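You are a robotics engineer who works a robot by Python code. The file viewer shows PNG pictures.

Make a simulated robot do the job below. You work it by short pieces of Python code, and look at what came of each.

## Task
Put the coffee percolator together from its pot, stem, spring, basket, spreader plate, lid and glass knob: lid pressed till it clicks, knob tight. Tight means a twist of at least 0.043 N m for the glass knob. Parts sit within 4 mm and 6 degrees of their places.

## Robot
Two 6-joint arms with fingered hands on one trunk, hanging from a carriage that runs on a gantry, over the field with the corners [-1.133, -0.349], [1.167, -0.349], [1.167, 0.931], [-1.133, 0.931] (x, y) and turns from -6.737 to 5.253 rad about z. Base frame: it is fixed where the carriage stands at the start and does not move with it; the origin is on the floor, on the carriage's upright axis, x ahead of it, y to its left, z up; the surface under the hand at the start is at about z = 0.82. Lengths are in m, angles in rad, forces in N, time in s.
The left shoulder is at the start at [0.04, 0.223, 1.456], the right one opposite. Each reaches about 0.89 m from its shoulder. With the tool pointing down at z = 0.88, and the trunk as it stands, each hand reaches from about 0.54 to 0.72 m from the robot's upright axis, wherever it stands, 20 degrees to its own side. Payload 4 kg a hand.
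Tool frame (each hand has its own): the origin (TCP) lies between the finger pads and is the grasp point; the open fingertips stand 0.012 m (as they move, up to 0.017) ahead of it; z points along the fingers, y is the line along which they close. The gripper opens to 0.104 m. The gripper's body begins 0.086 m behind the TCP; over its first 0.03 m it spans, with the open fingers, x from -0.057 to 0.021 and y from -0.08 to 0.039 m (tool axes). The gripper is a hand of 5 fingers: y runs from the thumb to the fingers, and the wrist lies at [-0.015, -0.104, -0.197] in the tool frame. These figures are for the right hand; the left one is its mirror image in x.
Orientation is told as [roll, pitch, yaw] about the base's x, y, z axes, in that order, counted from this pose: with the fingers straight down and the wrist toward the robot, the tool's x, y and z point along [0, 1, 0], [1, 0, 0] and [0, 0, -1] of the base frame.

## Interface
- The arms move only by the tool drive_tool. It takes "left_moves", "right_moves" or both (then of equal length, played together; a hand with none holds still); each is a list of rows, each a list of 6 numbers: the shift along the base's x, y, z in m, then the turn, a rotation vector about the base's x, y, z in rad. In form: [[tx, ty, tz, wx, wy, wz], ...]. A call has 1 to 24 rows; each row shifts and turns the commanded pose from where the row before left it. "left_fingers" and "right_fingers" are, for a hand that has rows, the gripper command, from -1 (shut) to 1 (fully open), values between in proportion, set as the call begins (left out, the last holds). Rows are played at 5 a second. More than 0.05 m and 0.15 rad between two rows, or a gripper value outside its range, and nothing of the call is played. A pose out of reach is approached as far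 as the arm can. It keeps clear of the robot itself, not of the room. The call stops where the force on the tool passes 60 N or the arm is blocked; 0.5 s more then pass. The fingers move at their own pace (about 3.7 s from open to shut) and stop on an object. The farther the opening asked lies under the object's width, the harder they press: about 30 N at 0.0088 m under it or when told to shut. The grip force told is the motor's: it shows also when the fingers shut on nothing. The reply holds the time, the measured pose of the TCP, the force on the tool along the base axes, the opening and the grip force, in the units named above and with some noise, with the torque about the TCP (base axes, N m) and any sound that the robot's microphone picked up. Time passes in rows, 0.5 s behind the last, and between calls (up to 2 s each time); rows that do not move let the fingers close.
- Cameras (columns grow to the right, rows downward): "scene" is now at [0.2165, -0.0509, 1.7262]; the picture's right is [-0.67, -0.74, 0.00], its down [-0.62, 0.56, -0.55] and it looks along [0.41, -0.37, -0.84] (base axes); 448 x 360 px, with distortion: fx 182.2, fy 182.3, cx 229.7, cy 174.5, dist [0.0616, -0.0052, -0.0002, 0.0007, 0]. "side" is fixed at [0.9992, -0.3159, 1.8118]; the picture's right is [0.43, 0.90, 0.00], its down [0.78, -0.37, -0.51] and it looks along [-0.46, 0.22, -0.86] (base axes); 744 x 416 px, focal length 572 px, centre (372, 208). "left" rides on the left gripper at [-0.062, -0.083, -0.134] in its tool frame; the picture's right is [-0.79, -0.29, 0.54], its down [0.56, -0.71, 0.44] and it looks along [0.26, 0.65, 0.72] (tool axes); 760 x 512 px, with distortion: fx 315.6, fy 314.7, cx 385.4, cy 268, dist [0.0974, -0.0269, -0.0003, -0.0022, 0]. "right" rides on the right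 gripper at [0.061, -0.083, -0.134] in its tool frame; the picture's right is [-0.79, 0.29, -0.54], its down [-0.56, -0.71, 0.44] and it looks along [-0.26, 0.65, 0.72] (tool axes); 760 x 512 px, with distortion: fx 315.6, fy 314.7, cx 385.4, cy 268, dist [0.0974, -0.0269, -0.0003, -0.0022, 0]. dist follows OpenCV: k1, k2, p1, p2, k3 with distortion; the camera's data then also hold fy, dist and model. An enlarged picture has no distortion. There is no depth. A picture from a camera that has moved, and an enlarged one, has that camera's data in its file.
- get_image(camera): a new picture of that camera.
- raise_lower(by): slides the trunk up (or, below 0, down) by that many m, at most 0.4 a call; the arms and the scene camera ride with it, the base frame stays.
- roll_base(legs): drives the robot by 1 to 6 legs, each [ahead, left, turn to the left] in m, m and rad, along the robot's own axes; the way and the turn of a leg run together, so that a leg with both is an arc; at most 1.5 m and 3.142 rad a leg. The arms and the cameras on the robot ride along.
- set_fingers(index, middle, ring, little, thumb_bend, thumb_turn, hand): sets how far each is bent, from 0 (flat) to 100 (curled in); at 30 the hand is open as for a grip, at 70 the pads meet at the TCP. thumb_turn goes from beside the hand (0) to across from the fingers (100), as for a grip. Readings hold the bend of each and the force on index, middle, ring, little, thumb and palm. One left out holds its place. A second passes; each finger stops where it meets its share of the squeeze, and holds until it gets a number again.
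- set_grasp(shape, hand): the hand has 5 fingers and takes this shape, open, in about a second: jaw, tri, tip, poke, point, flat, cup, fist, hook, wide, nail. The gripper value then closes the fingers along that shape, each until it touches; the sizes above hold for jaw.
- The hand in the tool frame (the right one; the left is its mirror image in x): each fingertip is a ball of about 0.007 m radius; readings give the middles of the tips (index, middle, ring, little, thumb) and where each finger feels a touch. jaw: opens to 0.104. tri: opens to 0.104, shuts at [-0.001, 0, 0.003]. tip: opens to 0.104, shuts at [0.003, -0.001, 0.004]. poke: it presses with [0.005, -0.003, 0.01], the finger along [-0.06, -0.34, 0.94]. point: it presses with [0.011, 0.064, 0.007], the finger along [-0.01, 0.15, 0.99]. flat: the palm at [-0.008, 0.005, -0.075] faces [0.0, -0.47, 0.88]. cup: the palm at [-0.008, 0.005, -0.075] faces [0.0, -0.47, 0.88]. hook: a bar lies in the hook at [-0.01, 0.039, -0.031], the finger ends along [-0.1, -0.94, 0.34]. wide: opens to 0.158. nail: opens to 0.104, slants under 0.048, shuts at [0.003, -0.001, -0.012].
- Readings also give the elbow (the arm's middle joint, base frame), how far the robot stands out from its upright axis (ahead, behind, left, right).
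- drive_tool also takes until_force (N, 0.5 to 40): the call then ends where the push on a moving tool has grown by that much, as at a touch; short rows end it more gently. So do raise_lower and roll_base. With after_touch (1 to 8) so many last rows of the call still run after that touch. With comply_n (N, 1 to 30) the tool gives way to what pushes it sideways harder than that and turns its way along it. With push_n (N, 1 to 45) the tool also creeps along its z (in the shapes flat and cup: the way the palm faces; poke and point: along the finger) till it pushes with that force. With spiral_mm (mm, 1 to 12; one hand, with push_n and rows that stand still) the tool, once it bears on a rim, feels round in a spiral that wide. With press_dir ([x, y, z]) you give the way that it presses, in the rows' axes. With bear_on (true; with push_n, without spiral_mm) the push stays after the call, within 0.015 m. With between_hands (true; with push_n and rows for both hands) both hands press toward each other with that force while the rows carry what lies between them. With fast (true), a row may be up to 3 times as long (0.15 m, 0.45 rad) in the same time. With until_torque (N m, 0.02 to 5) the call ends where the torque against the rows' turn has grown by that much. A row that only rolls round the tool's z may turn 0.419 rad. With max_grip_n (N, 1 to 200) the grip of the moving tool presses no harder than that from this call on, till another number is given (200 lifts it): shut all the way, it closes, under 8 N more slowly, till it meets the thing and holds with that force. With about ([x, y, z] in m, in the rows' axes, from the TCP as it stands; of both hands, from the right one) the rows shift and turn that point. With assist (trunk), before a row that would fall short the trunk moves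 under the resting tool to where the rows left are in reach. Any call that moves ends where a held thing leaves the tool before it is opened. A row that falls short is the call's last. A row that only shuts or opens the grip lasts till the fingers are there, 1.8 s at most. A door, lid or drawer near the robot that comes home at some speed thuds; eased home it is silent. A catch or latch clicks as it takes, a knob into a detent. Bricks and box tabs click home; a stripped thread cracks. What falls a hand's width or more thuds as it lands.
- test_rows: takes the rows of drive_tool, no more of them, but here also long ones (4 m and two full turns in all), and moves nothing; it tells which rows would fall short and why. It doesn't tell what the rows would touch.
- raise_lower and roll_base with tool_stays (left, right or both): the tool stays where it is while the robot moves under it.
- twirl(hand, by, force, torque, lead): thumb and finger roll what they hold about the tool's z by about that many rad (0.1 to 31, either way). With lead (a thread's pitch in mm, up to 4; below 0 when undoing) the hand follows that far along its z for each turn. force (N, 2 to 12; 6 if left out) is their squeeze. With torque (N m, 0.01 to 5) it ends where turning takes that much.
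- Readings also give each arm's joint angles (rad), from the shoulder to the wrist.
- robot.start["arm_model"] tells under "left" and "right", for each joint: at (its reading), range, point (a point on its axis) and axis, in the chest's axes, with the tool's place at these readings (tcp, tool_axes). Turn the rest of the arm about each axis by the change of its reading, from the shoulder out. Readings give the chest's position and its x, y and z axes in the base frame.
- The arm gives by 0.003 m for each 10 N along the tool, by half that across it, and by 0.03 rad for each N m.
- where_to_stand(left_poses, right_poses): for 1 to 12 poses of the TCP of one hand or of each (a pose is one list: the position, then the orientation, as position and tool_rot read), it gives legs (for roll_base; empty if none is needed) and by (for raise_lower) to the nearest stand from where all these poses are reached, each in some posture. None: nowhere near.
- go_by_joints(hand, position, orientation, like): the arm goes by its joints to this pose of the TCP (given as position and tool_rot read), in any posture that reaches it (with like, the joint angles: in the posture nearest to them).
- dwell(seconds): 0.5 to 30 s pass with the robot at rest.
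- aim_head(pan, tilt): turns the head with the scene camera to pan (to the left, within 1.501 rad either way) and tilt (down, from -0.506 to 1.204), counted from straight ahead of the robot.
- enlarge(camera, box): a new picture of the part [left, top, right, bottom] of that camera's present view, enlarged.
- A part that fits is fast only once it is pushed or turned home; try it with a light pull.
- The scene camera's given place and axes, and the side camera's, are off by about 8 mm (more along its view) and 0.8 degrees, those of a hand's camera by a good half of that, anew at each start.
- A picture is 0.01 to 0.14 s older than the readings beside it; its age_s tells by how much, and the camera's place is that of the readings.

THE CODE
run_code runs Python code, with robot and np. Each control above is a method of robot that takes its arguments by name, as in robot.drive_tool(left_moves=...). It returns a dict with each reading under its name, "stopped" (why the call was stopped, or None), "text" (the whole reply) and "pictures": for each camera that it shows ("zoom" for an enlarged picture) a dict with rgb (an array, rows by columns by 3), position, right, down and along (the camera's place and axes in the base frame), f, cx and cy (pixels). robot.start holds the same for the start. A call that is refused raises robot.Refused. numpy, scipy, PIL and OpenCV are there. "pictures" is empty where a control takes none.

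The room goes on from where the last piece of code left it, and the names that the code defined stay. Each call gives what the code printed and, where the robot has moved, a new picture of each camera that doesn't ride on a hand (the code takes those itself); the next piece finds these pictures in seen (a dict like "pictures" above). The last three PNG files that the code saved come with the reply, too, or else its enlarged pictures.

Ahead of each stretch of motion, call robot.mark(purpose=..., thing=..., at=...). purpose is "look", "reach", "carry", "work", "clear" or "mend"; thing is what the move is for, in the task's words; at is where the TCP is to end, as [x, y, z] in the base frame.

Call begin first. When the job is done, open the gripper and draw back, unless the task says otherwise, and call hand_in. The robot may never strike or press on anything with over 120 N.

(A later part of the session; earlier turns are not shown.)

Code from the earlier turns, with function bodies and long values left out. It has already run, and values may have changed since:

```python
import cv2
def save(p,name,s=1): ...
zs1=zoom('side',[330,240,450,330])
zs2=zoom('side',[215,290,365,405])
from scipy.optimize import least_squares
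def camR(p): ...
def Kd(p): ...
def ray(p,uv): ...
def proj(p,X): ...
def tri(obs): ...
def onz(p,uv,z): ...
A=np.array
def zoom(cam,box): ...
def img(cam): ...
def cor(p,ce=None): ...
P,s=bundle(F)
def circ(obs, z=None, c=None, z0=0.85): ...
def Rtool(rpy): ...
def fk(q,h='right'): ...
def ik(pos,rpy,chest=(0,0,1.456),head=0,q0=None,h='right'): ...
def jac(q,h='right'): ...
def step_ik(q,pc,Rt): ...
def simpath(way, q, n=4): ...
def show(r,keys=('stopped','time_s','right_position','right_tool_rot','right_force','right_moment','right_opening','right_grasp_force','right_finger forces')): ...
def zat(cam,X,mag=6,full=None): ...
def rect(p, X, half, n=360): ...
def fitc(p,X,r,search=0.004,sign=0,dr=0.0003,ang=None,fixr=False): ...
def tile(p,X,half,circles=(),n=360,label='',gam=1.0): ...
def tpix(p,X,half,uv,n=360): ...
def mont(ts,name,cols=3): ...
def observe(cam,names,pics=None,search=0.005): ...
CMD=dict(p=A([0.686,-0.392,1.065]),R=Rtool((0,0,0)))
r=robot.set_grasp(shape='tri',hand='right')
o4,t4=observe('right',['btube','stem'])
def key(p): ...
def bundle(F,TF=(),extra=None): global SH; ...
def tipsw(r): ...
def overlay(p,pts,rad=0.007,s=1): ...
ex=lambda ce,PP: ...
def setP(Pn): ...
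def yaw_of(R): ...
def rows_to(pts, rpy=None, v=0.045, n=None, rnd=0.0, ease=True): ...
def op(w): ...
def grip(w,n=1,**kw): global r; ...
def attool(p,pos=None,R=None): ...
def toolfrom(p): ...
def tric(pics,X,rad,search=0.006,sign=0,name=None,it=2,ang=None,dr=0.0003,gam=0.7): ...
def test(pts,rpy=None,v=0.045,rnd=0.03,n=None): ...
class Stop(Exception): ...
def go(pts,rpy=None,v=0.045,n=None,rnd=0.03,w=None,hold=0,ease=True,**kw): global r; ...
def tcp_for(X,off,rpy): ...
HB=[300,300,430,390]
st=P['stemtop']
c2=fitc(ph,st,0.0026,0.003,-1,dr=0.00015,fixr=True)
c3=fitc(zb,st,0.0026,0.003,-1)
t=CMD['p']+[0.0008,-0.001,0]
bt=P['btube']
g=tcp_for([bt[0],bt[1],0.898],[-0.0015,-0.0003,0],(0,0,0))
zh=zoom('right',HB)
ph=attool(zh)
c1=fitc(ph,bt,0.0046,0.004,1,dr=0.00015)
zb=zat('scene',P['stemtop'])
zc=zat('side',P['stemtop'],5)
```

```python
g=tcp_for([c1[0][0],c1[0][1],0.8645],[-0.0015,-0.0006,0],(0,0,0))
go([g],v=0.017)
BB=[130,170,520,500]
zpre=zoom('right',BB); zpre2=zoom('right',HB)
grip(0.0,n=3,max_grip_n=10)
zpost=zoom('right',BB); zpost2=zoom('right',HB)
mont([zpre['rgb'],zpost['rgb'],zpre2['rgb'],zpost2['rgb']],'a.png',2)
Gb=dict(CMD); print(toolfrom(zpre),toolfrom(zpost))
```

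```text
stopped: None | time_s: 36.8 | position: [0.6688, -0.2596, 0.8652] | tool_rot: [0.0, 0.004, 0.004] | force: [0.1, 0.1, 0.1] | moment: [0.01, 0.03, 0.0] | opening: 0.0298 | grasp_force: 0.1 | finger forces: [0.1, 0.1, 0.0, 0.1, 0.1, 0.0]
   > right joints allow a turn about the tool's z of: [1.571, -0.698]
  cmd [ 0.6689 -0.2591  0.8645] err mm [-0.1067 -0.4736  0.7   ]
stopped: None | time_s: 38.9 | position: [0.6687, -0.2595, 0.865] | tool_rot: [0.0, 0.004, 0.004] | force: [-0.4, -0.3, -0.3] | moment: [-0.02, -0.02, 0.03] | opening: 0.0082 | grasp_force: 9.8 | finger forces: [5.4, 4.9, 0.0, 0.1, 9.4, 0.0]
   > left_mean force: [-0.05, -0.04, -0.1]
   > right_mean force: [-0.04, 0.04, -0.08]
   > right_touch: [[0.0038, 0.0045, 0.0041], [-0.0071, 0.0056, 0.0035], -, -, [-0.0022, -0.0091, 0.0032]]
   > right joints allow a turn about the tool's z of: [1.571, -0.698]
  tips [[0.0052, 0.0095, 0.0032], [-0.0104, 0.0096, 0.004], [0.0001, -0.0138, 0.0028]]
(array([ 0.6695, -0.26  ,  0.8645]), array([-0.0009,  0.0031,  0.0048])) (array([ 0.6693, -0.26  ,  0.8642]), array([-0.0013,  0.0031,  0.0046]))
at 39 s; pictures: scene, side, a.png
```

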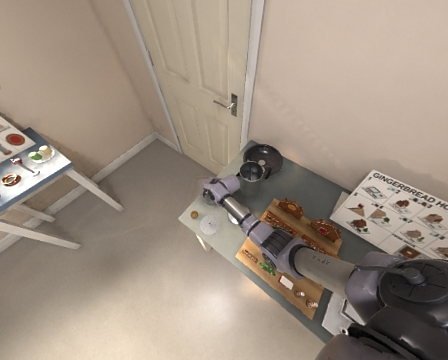

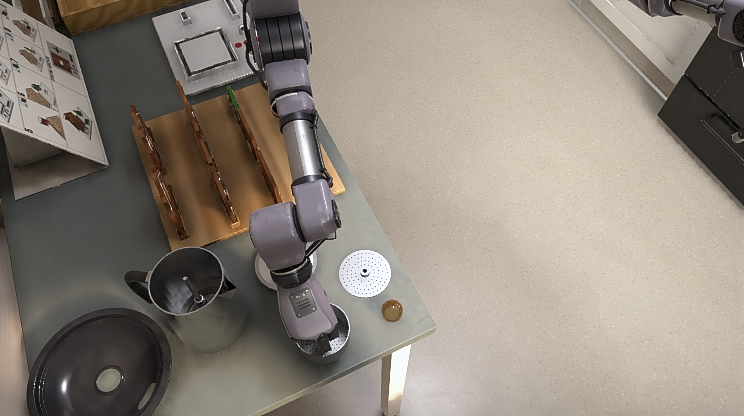

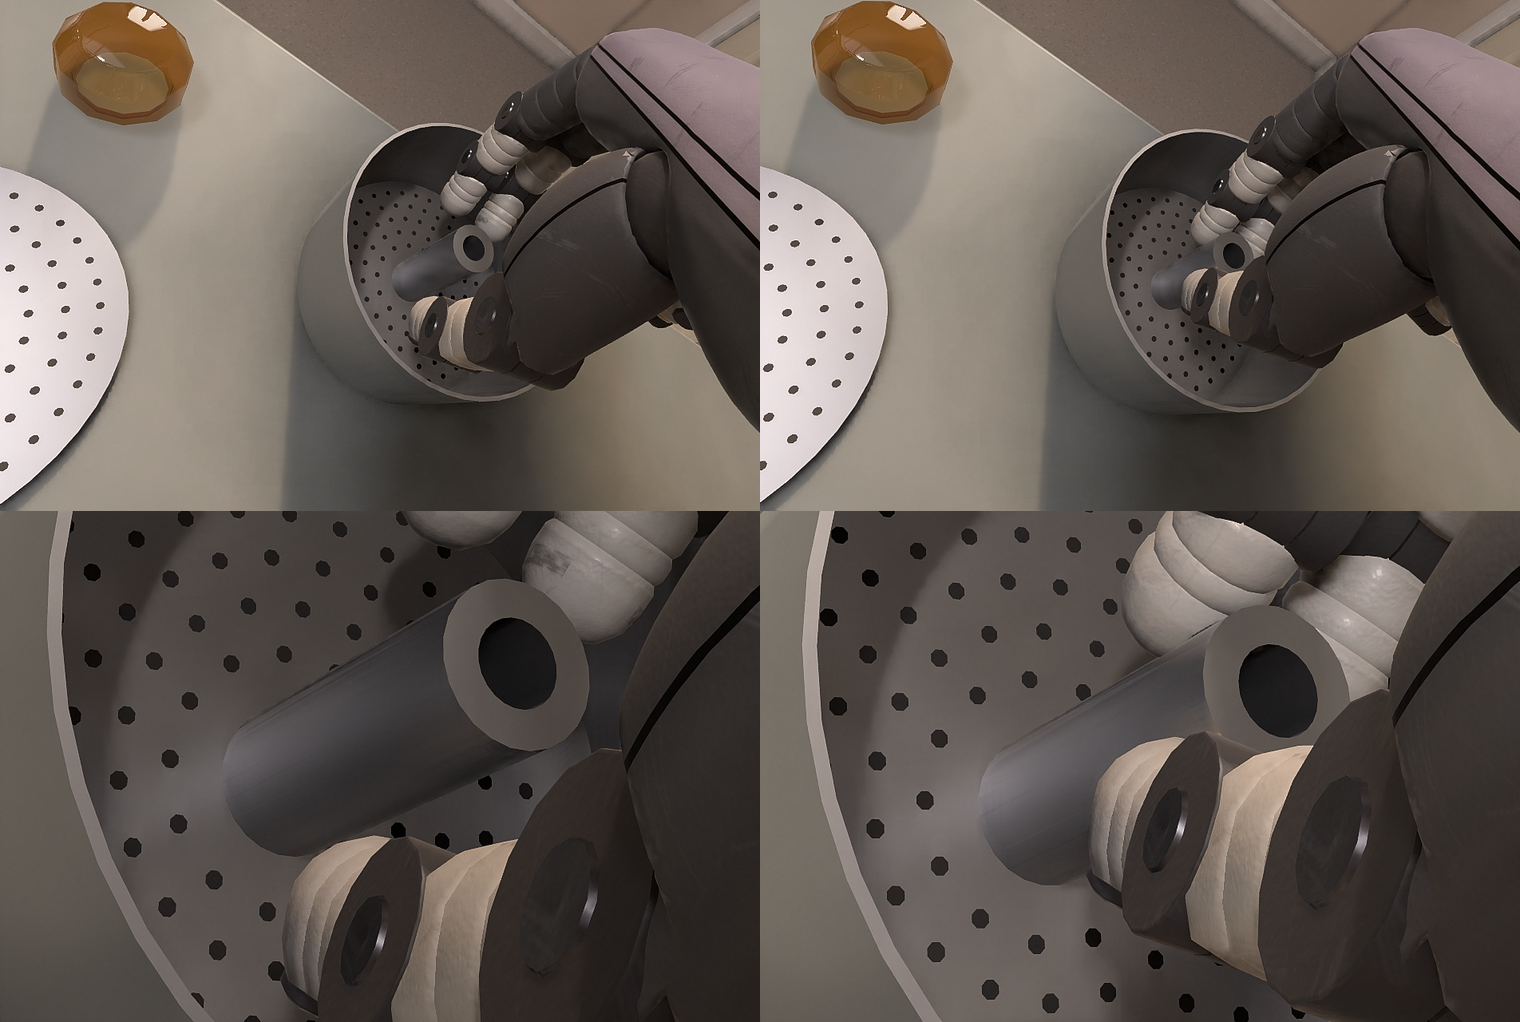

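```python
cb=fitc(attool(zpost2),bt,0.0046,0.005,1,dr=0.00015); offb=CMD['R'].T@(cb[0]-CMD['p']); print(offb)
robot.mark(purpose='carry',thing='basket',at=[st[0],st[1],0.965])
h=tcp_for([0.5493,-0.4306,1.056],[offb[0],offb[1],0],(0,0,0))
go([[CMD['p'][0],CMD['p'][1],1.066],h+[0.012,0.016,0.008],h],v=0.035,rnd=0.05,hold=2)
zh=zoom('right',BB); zh2=zoom('right',HB); print(toolfrom(zh))
mont([zpost['rgb'],zh['rgb'],zpost2['rgb'],zh2['rgb']],'a.png',2)
zb=zat('scene',st+[0,0,.015]); zc=zat('side',st+[0,0,.015],4.5); save(zc,'b.png',1.5);save(zb['rgb'][60:300,82:366],'c.png',3)
```

```text
[-0.0028  0.0005 -0.0043]
stopped: None | time_s: 42.0 | position: [0.5497, -0.4271, 1.0572] | tool_rot: [0.0, 0.004, 0.004] | force: [0.5, -0.2, -0.8] | moment: [0.0, 0.0, -0.02] | opening: 0.008 | grasp_force: 10.0 | finger forces: [5.7, 4.8, 0.0, 0.0, 9.4, 0.1]
   > left_mean force: [-0.05, 0.07, 0.36]
   > right_mean force: [0.09, 0.01, -0.59]
   > right_touch: [[0.0042, 0.0045, 0.0046], [-0.0069, 0.0059, 0.0043], -, -, [-0.0018, -0.0084, 0.0025]]
   > right joints allow a turn about the tool's z of: [2.269, -1.396]
  cmd [ 0.5488 -0.4278  1.056 ] err mm [0.9025 0.7254 1.2   ]
(array([ 0.549 , -0.4289,  1.0552]), array([-0.0012,  0.0041,  0.0039]))
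at 42 s; pictures: scene, side, a.png, b.png, c.png
```

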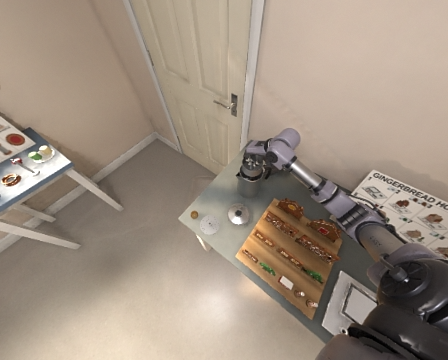

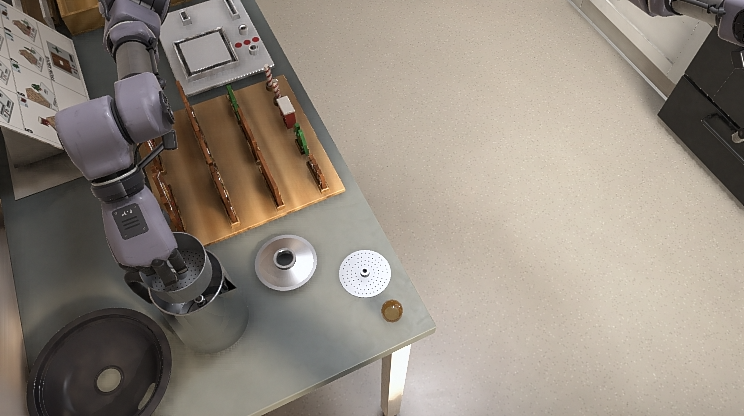

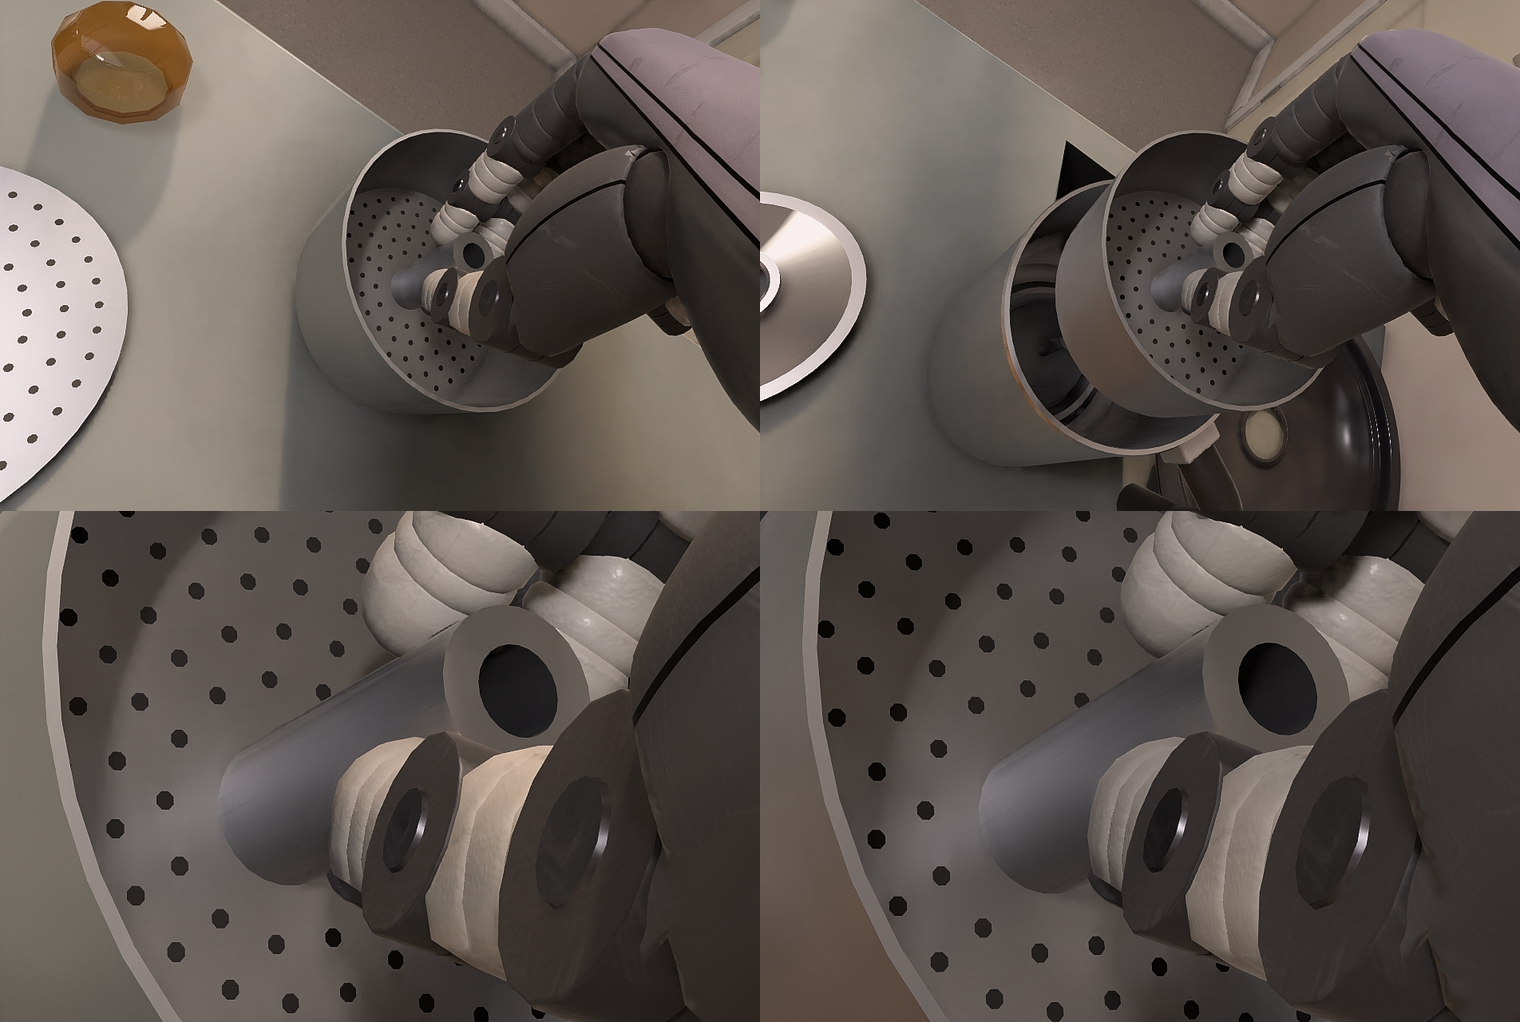

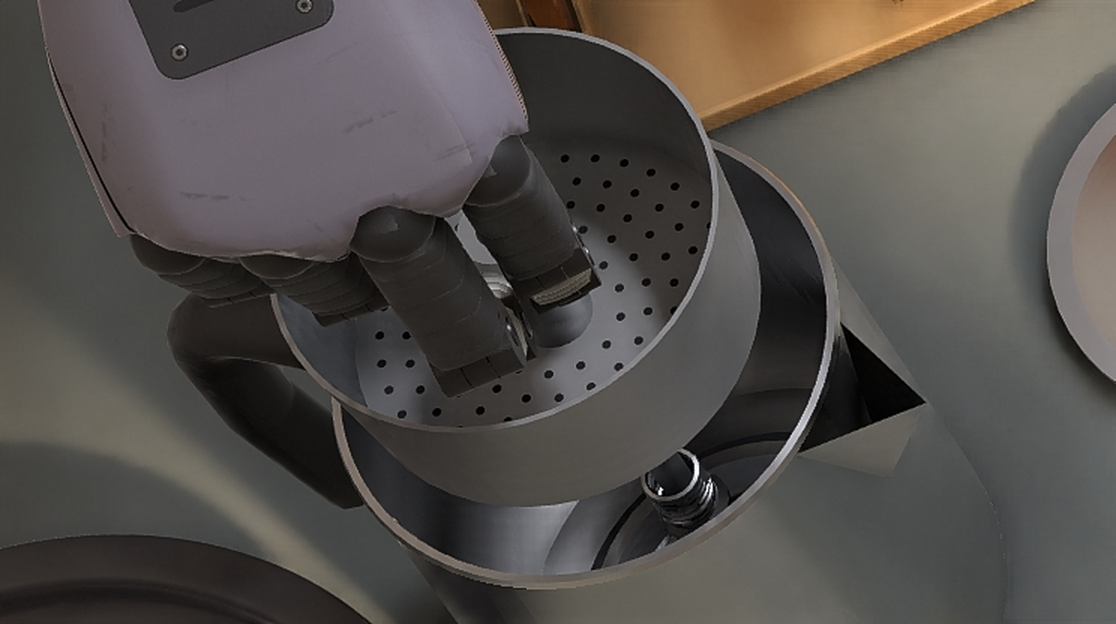

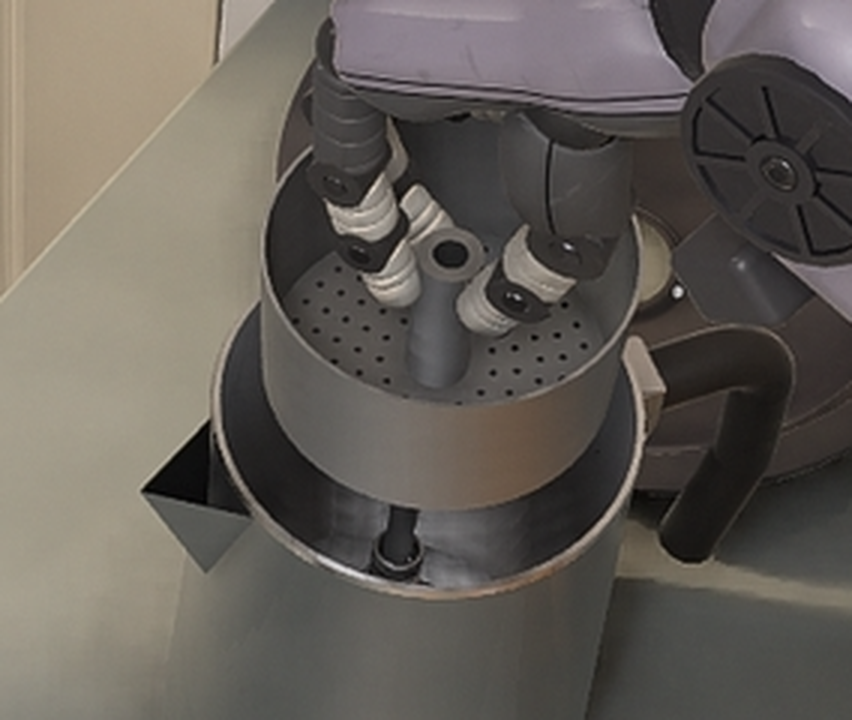

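```python
def dots(p,X,half,n=800,rd=0.0009):
    t=rect(p,X,half,n).astype(np.float32).mean(2); k=n/(2*half); s=rd*k
    g=np.log(t+3); d=cv2.GaussianBlur(g,(0,0),s*0.55); bg=cv2.medianBlur((np.clip(g,0,6)*42).astype(np.uint8),int(s*3)*2+1)/42.
    m=((bg-d)>0.2).astype(np.uint8); N,lab,stt,cen=cv2.connectedComponentsWithStats(m); out=[]
    for i in range(1,N):
        w_,h_,a=stt[i,2:]; 
        if 0.35<a/(np.pi*s*s)<2.2 and 0.75<w_/h_<1.33 and a/(w_*h_)>0.68: out.append([X[0]-(cen[i,1]-n/2)/k,X[1]-(cen[i,0]-n/2)/k])
    return A(out)
D0=dots(o4['btube'][0],A([bt[0],bt[1],0.8203]),0.05)
Dz=dots(zs2,A([bt[0],bt[1],0.8203]),0.05); print(np.sort(np.hypot(*(Dz-bt[:2]).T)*1000).round(1))
```

```text
[14.6 14.6 14.7 14.8 14.9 15.  15.1 15.4 20.6 20.6 20.7 20.8 21.  21.1 21.2 26.6 26.7 26.7 26.7 26.9 27.  27.  27.1 27.2 27.2 27.3 27.3 31.9 32.5 32.6 32.6
 32.6 32.7 32.8 32.9 32.9 33.  33.  33.  33.1 33.2 38.7 38.8 38.9 39.  39.  39.1]
at 42 s; pictures: none, as the robot has not moved
```

```python
def ringc(p,X,radii,half=0.048):
    D=dots(p,A(X),half); radii=A(radii)
    def res(x):
        rr=np.hypot(D[:,0]-x[0],D[:,1]-x[1])/x[2]; return rr-radii[np.abs(rr[:,None]-radii).argmin(1)]
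    best=min((least_squares(res,[X[0]+a,X[1]+b,1],loss='cauchy',f_scale=0.0002,x_scale=[1e-3,1e-3,.03]) for a in (-.002,0,.002) for b in (-.002,0,.002)),key=lambda s:s.cost)
    c=A([best.x[0],best.x[1],X[2]]); print('  ',p['cam'],len(D),c,'scale',best.x[2].round(4),'mad',np.median(np.abs(best.fun)).round(5)); return (p,proj(cor(p),c)[0])
RB=[.015,.021,.027,.033,.039]
print('level, before'); ringc(attool(zpre,Gb['p'],Gb['R']),[bt[0],bt[1],0.8203],RB); print(fitc(attool(zpre2,Gb['p'],Gb['R']),bt,0.0046,0.005,1,dr=0.00015))
dz=CMD['p'][2]-Gb['p'][2]
ph=attool(zh); zh3=attool(zoom('right',[260,270,480,440]))
ob=[ringc(p,[0.549,-0.4315,0.8203+dz],RB) for p in (zh3,zb,zc)]
print('floor',tri([(cor(p),uv) for p,uv in ob]))
print('top',fitc(attool(zh2),[0.549,-0.4306,bt[2]+dz],0.0046,0.003,1,dr=0.00015),fitc(zb,[0.549,-0.4306,bt[2]+dz],0.0046,0.003,1))
for p in (ph,zb,zc): print('rim',p['cam'],fitc(p,P['potrim'],0.0558,0.002,1,fixr=True))
print(P['potrim'],st)
```

```text
level, before
   right 41 [ 12.6777 -41.177    0.8203] scale 1579.4057 mad 1e-05
(array([ 0.6719, -0.2609,  0.8688]), np.float64(0.004469371362408155), np.float64(1.9901895978607034))
   right 27 [ 0.5492 -0.4316  1.0118] scale 0.993 mad 0.00011
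   scene 40 [-28.1132  95.3529   1.0118] scale 2563.7445 mad 0.0
   side 11 [-27.7692  -4.6726   1.0118] scale 1909.0576 mad 1e-05
floor (array([ 0.3524, -0.2994,  1.7193]), array([0.1571, 0.0856, 0.1406]))
top (array([ 0.5495, -0.4305,  1.0603]), np.float64(0.0044482596204939535), np.float64(2.005895510729596)) (array([ 0.5488, -0.4296,  1.0603]), np.float64(0.004360918103563106), np.float64(1.1672271134940124))
rim right (array([ 0.5487, -0.4303,  0.9914]), 0.0558, np.float64(1.021881403154885))
rim scene (array([ 0.5475, -0.4306,  0.9914]), 0.0558, np.float64(0.7962037526719001))
rim side (array([ 0.547 , -0.4303,  0.9914]), 0.0558, np.float64(1.1013415359808971))
[ 0.547  -0.4303  0.9914] [ 0.5487 -0.4302  0.9993]
at 42 s; pictures: 183_zoom.png
```

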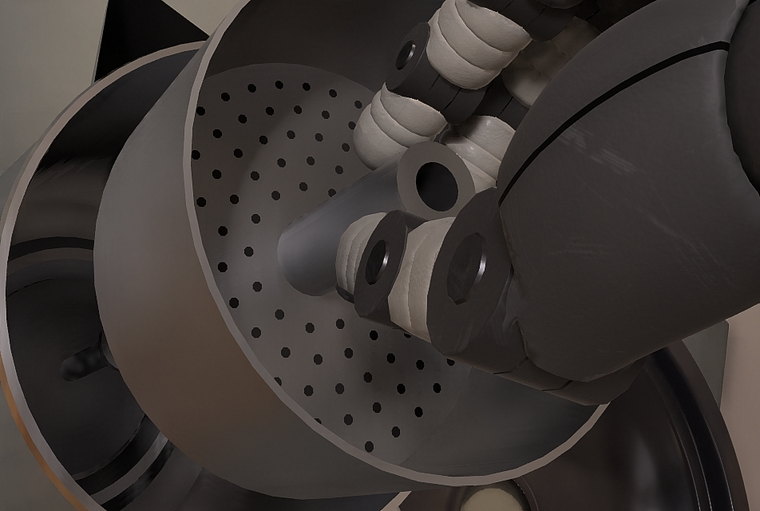

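```python
def ringc(p,X,radii,half=0.048):
    D=dots(p,A(X),half); radii=A(radii)
    def res(x):
        rr=np.hypot(D[:,0]-x[0],D[:,1]-x[1])/x[2]; return rr-radii[np.abs(rr[:,None]-radii).argmin(1)]
    best=min((least_squares(res,[X[0]+a,X[1]+b,1],loss='cauchy',f_scale=0.0002,x_scale=[1e-3,1e-3,.03],bounds=([X[0]-.007,X[1]-.007,.97],[X[0]+.007,X[1]+.007,1.03])) for a in (-.003,0,.003) for b in (-.003,0,.003)),key=lambda s:s.cost)
    c=A([best.x[0],best.x[1],X[2]]); print('  ',p['cam'],len(D),c,'scale',best.x[2].round(4),'mad',np.median(np.abs(best.fun)).round(5)); return (p,proj(cor(p),c)[0])
print('level, before'); ringc(attool(zpre,Gb['p'],Gb['R']),[bt[0],bt[1],0.8203],RB); ringc(zs2,[bt[0],bt[1],0.8203],RB); print(bt)
ob=[ringc(p,[0.549,-0.4315,0.8203+dz],RB) for p in (zh3,zb,zc)]
print('floor',tri([(cor(p),uv) for p,uv in ob]),tri([(cor(p),uv) for p,uv in ob[1:]]))
```

```text
level, before
   right 41 [ 0.6733 -0.2616  0.8203] scale 1.0012 mad 4e-05
   side 46 [ 0.6682 -0.261   0.8203] scale 0.998 mad 1e-05
[ 0.6686 -0.2612  0.8688]
   right 27 [ 0.5492 -0.4316  1.0118] scale 0.993 mad 0.00011
   scene 40 [ 0.5477 -0.4314  1.0118] scale 1.0019 mad 0.00018
   side 11 [ 0.5476 -0.4313  1.0118] scale 1.0016 mad 8e-05
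floor (array([ 0.5481, -0.4311,  1.0127]), array([0.0006, 0.0006, 0.0001])) (array([ 0.5477, -0.4313,  1.0119]), array([0., 0.]))
at 42 s; pictures: none, as the robot has not moved
```

```python
t=CMD['p']+[0.0001,0.0001,0]
go([[t[0],t[1],1.050]],(0.025,-0.02,0),v=0.02)
go([[t[0],t[1],0.962]],v=0.005,ease=False,until_force=3.0)
zh=zoom('right',BB); save(zh,'a.png',1.5)
zb=zat('scene',st); save(zb['rgb'][60:300,82:366],'b.png',3); zc=zat('side',st,4.5); save(zc,'c.png',1.5)
```

```text
stopped: None | time_s: 42.7 | position: [0.5485, -0.4267, 1.0504] | tool_rot: [0.02, -0.018, -0.004] | force: [0.0, -0.1, -0.8] | moment: [-0.02, 0.05, -0.01] | opening: 0.008 | grasp_force: 10.6 | finger forces: [5.7, 4.8, 0.0, 0.0, 9.4, 0.0]
   > right_touch: [[0.004, 0.0049, 0.0042], [-0.0079, 0.0059, 0.0041], -, -, [-0.0027, -0.0079, 0.0032]]
   > right joints allow a turn about the tool's z of: [2.269, -1.571]
  cmd [ 0.5489 -0.4277  1.05  ] err mm [-0.3975  1.0254  0.4   ]
stopped: stopped in row 18 (right hand): the force on the tool changed by as much as was asked; the commanded pose now lies on the row's line, as far along as the tool got | time_s: 47.1 | position: [0.5489, -0.4283, 0.9638] | tool_rot: [0.02, -0.018, -0.004] | force: [-0.5, 0.5, 1.7] | moment: [-0.04, 0.0, -0.01] | opening: 0.008 | grasp_force: 9.9 | finger forces: [5.9, 5.0, 0.0, 0.0, 10.1, 0.0]
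   > right_touch: [[0.0033, 0.0047, 0.0039], [-0.007, 0.006, 0.0045], -, -, [-0.0027, -0.009, 0.0028]]
   > right joints allow a turn about the tool's z of: [2.967, -1.396]
   > stopped in row 18 (right hand): the force on the tool changed by as much as was asked; the commanded pose now lies on the row's line, as far along as the tool got
  cmd [ 0.5489 -0.4277  0.9638] err mm [ 0.0025 -0.5746  0.    ]
at 47 s; pictures: scene, side, a.png, b.png, c.png
```

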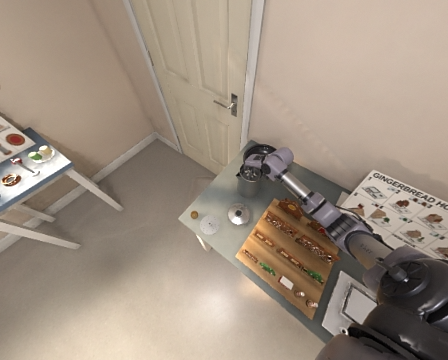

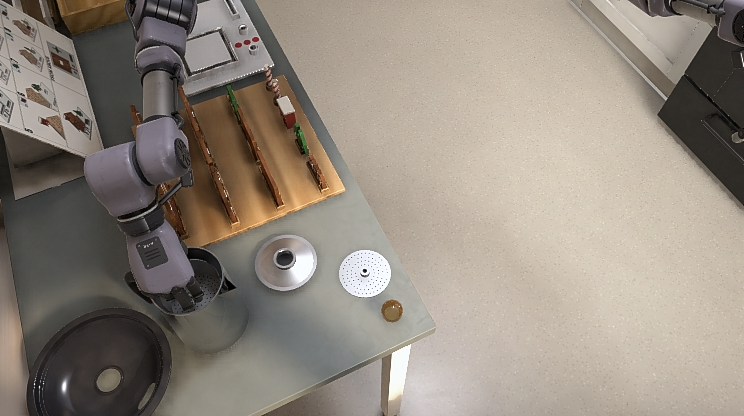

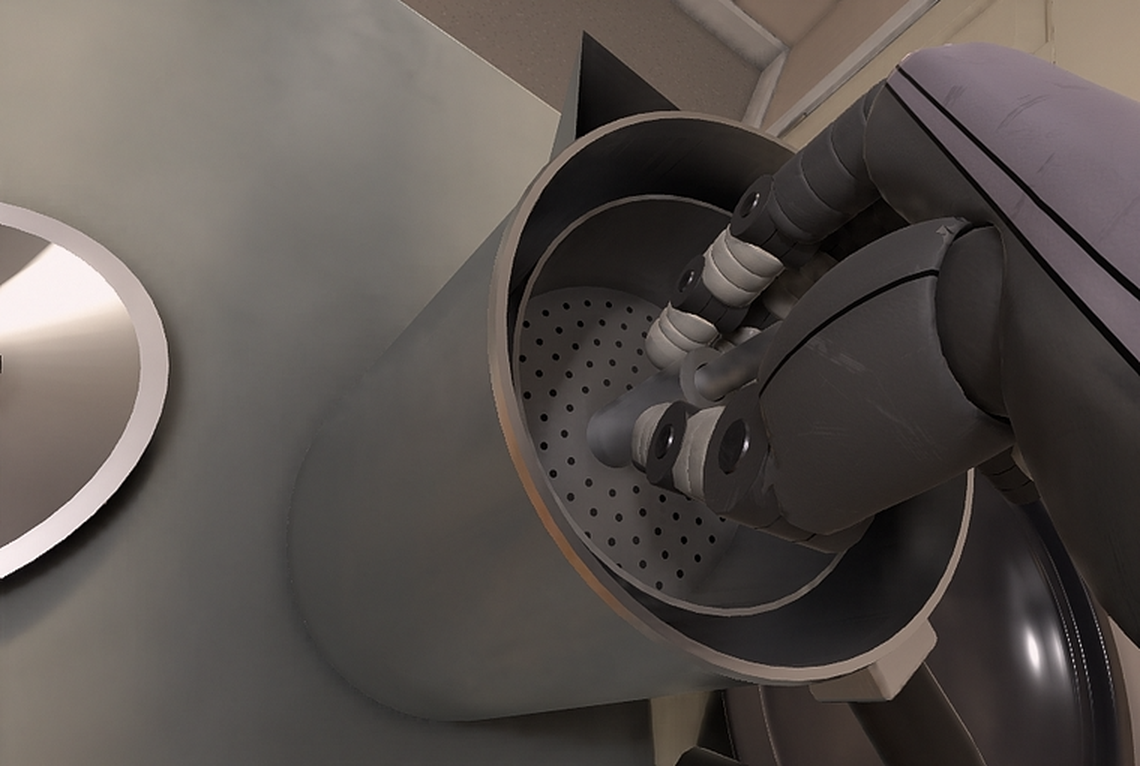

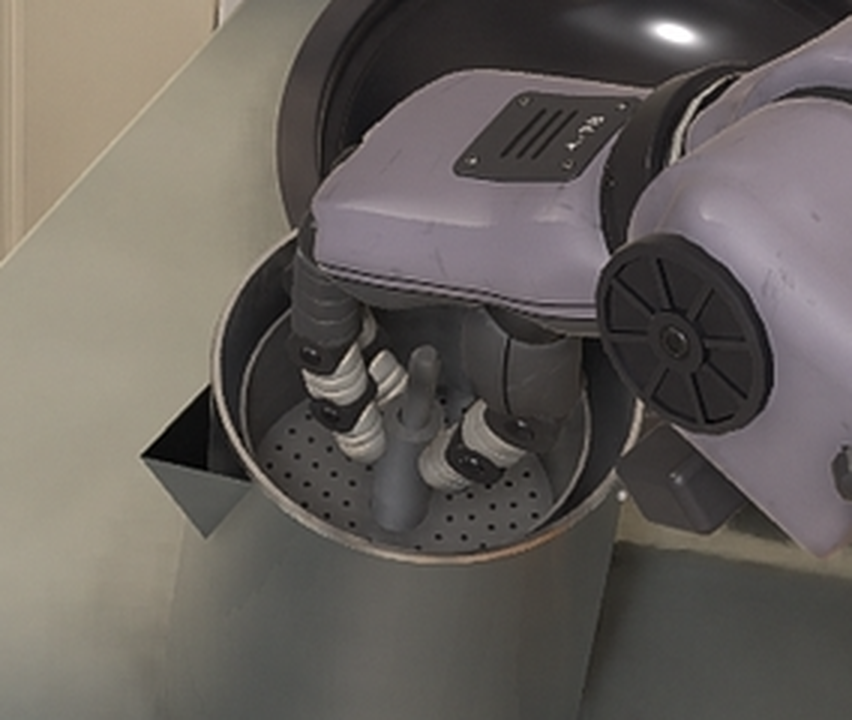

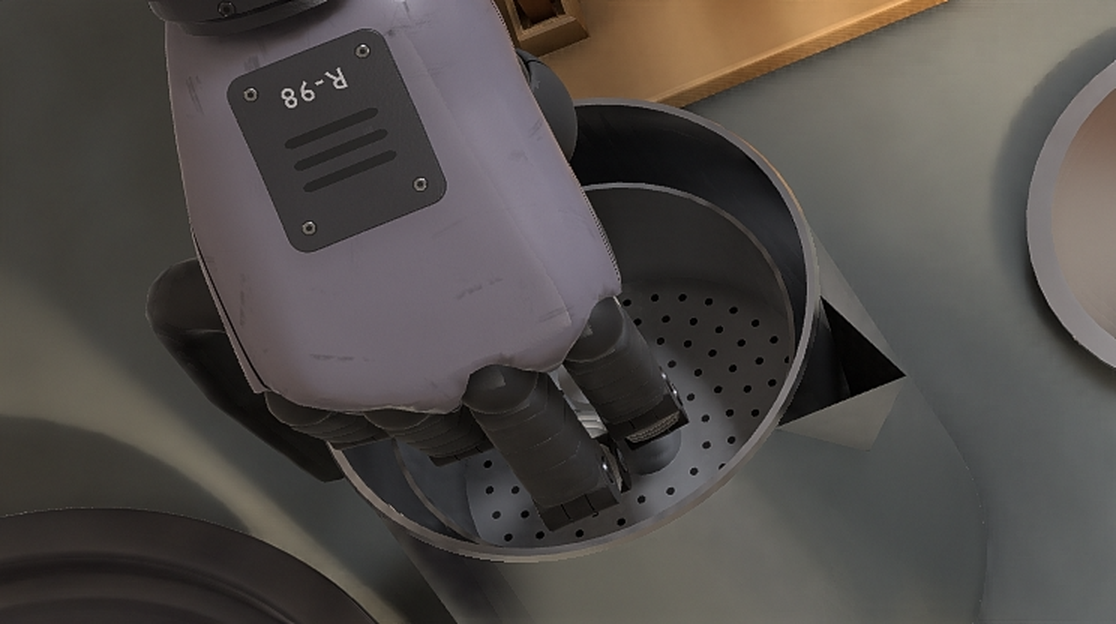

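```python
robot.mark(purpose='clear',thing='basket',at=[0.549,-0.428,1.04])
grip(0.0185)
if max(r['right_finger forces'])>0.6: raise Stop('still touching')
hb=P['hub']; yp=0.42
robot.mark(purpose='reach',thing='spreader plate',at=[hb[0],hb[1],0.834])
g=tcp_for([hb[0],hb[1],0.864],[-0.0022,0.0003,0],(0,0,yp))
go([[CMD['p'][0],CMD['p'][1],1.02]],v=0.03)
go([[0.555,-0.40,1.04],[0.575,-0.29,1.03],[g[0],g[1],0.91],g],(0,0,yp),v=0.042,rnd=0.04,w=0.032,hold=1)
zh=zoom('right',HB); ph=attool(zh); print(toolfrom(zh))
c1=fitc(ph,hb,0.0046,0.004,1,dr=0.00015); print(c1,CMD['R'].T@(c1[0]-CMD['p']))
zb=zat('scene',P['stemtop']); zc=zat('side',P['stemtop'],5)
Xs2,_,ts=tric([zb,zc],P['stemtop'],0.0026,0.003,0,'stemtop')
ob=[ringc(p,[0.549,-0.4303,0.9196],RB) for p in (zb,zc)]; print('floor',tri([(cor(p),uv) for p,uv in ob]))
mont([tile(ph,hb,0.015,[c1[:2]])]+ts,'b.png'); save(zc,'c.png',1.5); zw=zoom('right',BB); save(zw,'a.png')
```

```text
stopped: None | time_s: 48.6 | position: [0.5489, -0.4283, 0.9635] | tool_rot: [0.02, -0.018, -0.004] | force: [0.7, 0.1, -0.2] | moment: [0.02, -0.01, -0.02] | opening: 0.0186 | grasp_force: 0.0 | finger forces: [0.0, 0.0, 0.0, 0.1, 0.0, 0.0]
   > left_mean force: [-0.1, -0.16, -0.14]
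   > right_mean force: [0.01, -0.09, 0.58]
   > right joints allow a turn about the tool's z of: [2.967, -1.396]
  tips [[0.0073, 0.0168, 0.0052], [-0.0096, 0.0167, 0.0036], [-0.0002, -0.017, 0.0034]]
stopped: None | time_s: 49.7 | position: [0.5466, -0.4256, 1.0196] | tool_rot: [0.02, -0.018, -0.004] | force: [0.0, -0.1, -0.6] | moment: [0.01, 0.03, 0.0] | opening: 0.0197 | grasp_force: 0.1 | finger forces: [0.1, 0.0, 0.0, 0.1, 0.0, 0.1]
   > right joints allow a turn about the tool's z of: [2.618, -1.745]
  cmd [ 0.5489 -0.4277  1.02  ] err mm [-2.2975  2.1254 -0.4   ]
stopped: None | time_s: 52.2 | position: [0.5842, -0.1427, 0.8638] | tool_rot: [0.0, 0.004, 0.42] | force: [-0.1, 0.2, -0.5] | moment: [-0.04, 0.02, 0.0] | opening: 0.033 | grasp_force: 0.1 | finger forces: [0.0, 0.0, 0.1, 0.0, 0.0, 0.0]
   > right joints allow a turn about the tool's z of: [0.349, -1.571]
  cmd [ 0.586  -0.1418  0.864 ] err mm [-1.7898 -0.9266 -0.2   ]
(array([ 0.5832, -0.1429,  0.8631]), array([0.0005, 0.0042, 0.4204]))
(array([ 0.5876, -0.1417,  0.8332]), np.float64(0.004463252126517709), np.float64(2.5062112896839364)) [-0.0006  0.0015  0.0308]
stemtop [ 0.5487 -0.4302  0.9988] [0.0002 0.0002] [(0.0025, 0.88), (0.0026, 1.63)]
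   scene 59 [ 0.549  -0.4309  0.9196] scale 0.9998 mad 3e-05
   side 11 [ 0.5481 -0.4306  0.9196] scale 0.9961 mad 8e-05
floor (array([ 0.5487, -0.4304,  0.9207]), array([0.0001, 0.0001]))
at 52 s; pictures: scene, side, b.png, c.png, a.png
```

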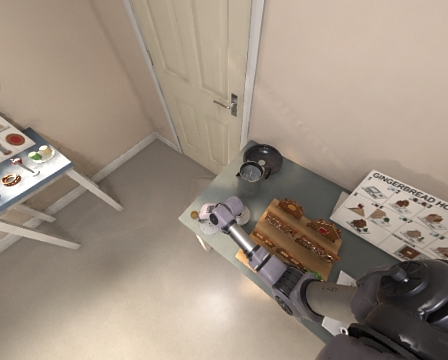

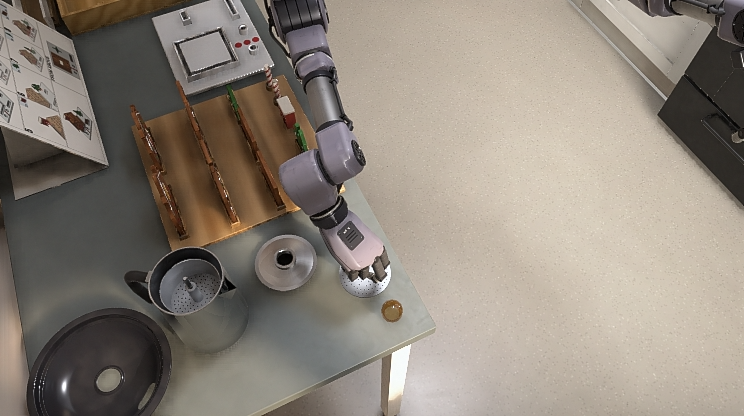

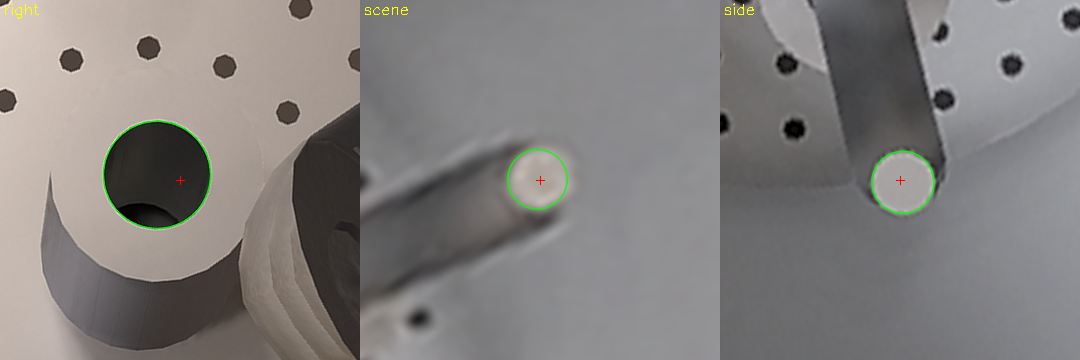

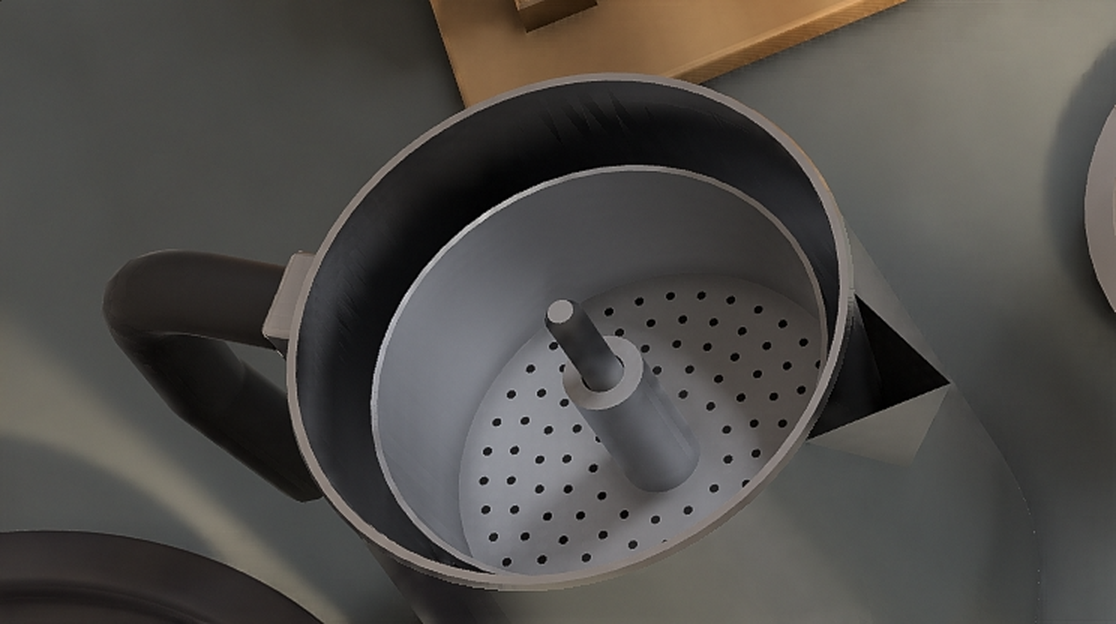

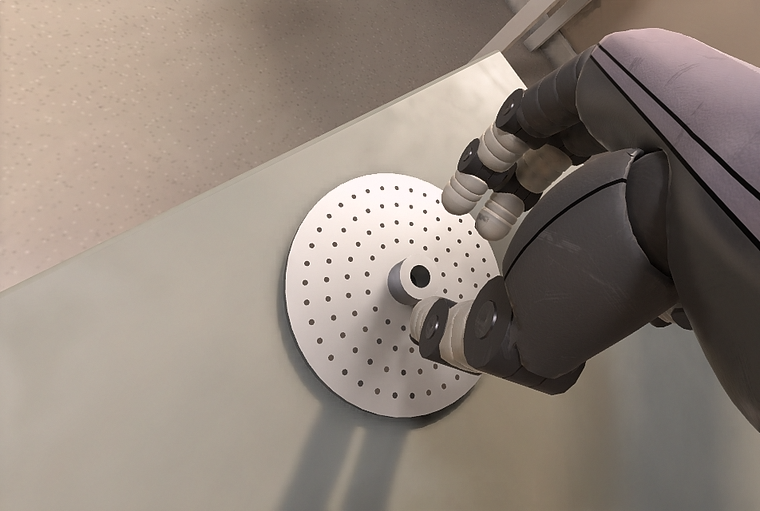

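```python
g=tcp_for([c1[0][0],c1[0][1],0.8335],[-0.0024,0.0003,0],(0,0,yp))
go([g+[0,0,0.007]],v=0.015,w=0.026)
go([g],v=0.0025,ease=False,until_force=2.0)
zpre=zoom('right',[260,270,480,440]); zpre2=zoom('right',HB); print(toolfrom(zpre))
c=fitc(attool(zpre2),hb,0.0046,0.004,1,dr=0.00015); print(c,CMD['R'].T@(c[0]-CMD['p']))
save(zpre,'a.png',1.5)
```

```text
stopped: None | time_s: 53.3 | position: [0.5853, -0.1397, 0.8403] | tool_rot: [0.002, 0.003, 0.42] | force: [1.2, -0.3, 1.0] | moment: [-0.01, -0.01, -0.05] | opening: 0.0238 | grasp_force: 0.1 | finger forces: [0.0, 0.0, 0.1, 0.0, 0.1, 0.0]
   > right joints allow a turn about the tool's z of: [0.349, -1.396]
  cmd [ 0.5864 -0.1396  0.8405] err mm [-1.0725 -0.0626 -0.2   ]
stopped: stopped in row 3 (right hand): the force on the tool changed by as much as was asked; the commanded pose now lies on the row's line, as far along as the tool got | time_s: 54.6 | position: [0.5852, -0.1393, 0.8345] | tool_rot: [0.002, 0.003, 0.42] | force: [0.0, -0.7, 0.4] | moment: [0.02, 0.01, -0.02] | opening: 0.0246 | grasp_force: 0.0 | finger forces: [0.0, 0.2, 0.0, 0.0, 0.4, 0.0]
   > right_touch: [-, -, -, -, [0.0032, -0.024, 0.0118]]
   > right joints allow a turn about the tool's z of: [0.349, -1.396]
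   > stopped in row 3 (right hand): the force on the tool changed by as much as was asked; the commanded pose now lies on the row's line, as far along as the tool got
  cmd [ 0.5864 -0.1396  0.8345] err mm [-1.1725  0.3374  0.    ]
(array([ 0.585 , -0.1398,  0.8344]), array([0.0009, 0.0046, 0.4203]))
(array([ 0.5863, -0.142 ,  0.8332]), np.float64(0.004442693887329697), np.float64(2.124231307261074)) [-0.0022 -0.001   0.0013]
at 55 s; pictures: scene, side, a.png
```

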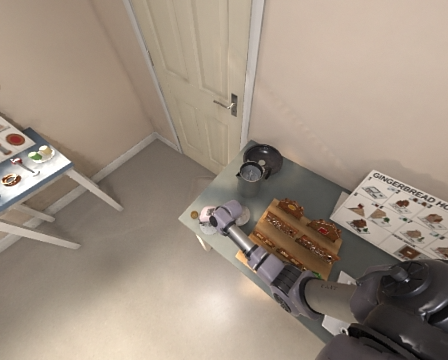

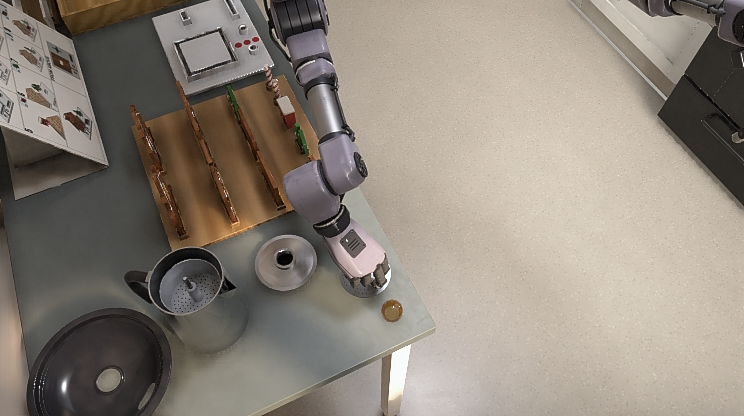

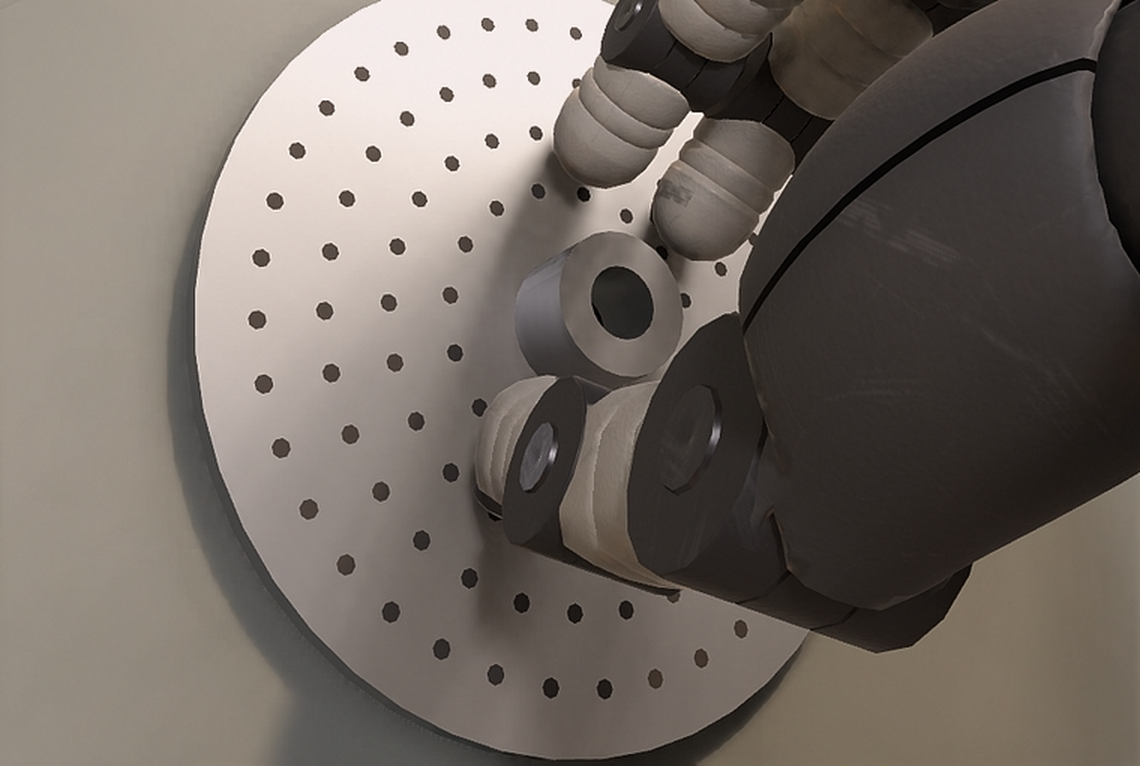

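```python
Gp=dict(CMD)
grip(0.0,n=3,max_grip_n=7)
zpost=zoom('right',[260,270,480,440]); zpost2=zoom('right',HB)
c=fitc(attool(zpost2),hb,0.0046,0.004,1,dr=0.00015); offp=CMD['R'].T@(c[0]-CMD['p']); print(c,offp)
Dz=dots(zs1,A([hb[0],hb[1],0.8222]),0.05); print(np.sort(np.hypot(*(Dz-hb[:2]).T)*1000).round(1))
save(zpost,'a.png',1.5)
```

```text
stopped: None | time_s: 56.3 | position: [0.5852, -0.1392, 0.8346] | tool_rot: [0.002, 0.003, 0.42] | force: [0.3, -0.4, 0.6] | moment: [-0.03, -0.03, -0.05] | opening: 0.0075 | grasp_force: 4.7 | finger forces: [3.4, 3.0, 0.1, 0.0, 5.6, 0.0]
   > left_mean force: [-0.14, 0.11, -0.06]
   > right_mean force: [-0.14, 0.04, 0.67]
   > right_touch: [[0.0043, 0.0077, 0.0065], [-0.0059, 0.0078, 0.0039], -, -, [-0.0006, -0.0076, 0.0028]]
   > right joints allow a turn about the tool's z of: [0.349, -1.396]
  tips [[0.0062, 0.0106, 0.0034], [-0.0106, 0.0111, 0.0041], [0.0001, -0.0143, 0.0027]]
(array([ 0.5871, -0.1414,  0.8332]), np.float64(0.004441195622039643), np.float64(1.4765183444488712)) [-0.0019 -0.0001  0.0013]
[17.8 17.8 17.8 17.9 17.9 17.9 17.9 18.  18.  18.  18.  18.1 18.1 18.1 18.1 25.8 25.8 25.8 25.8 25.8 25.8 25.8 25.8 25.9 25.9 25.9 25.9 25.9 26.  26.  26.
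 26.  26.  26.  26.  26.  26.  26.1 33.7 33.8 33.8 33.8 33.8 33.8 33.8 33.8 33.8 33.8 33.9 33.9 33.9 33.9 33.9 33.9 33.9 33.9 33.9 33.9 33.9 34.  34.  34.
 34.  34.  34.  34.  34.  34.  41.7 41.7 41.7 41.7 41.7 41.7 41.8 41.8 41.8 41.8 41.8 41.8 41.8 41.8 41.8 41.8 41.8 41.9 41.9 41.9 41.9 41.9 41.9 41.9 41.9
 41.9 41.9 42.  42.  42.  42.  42.  42.  42.  42.  42.  42. ]
at 56 s; pictures: scene, side, a.png
```

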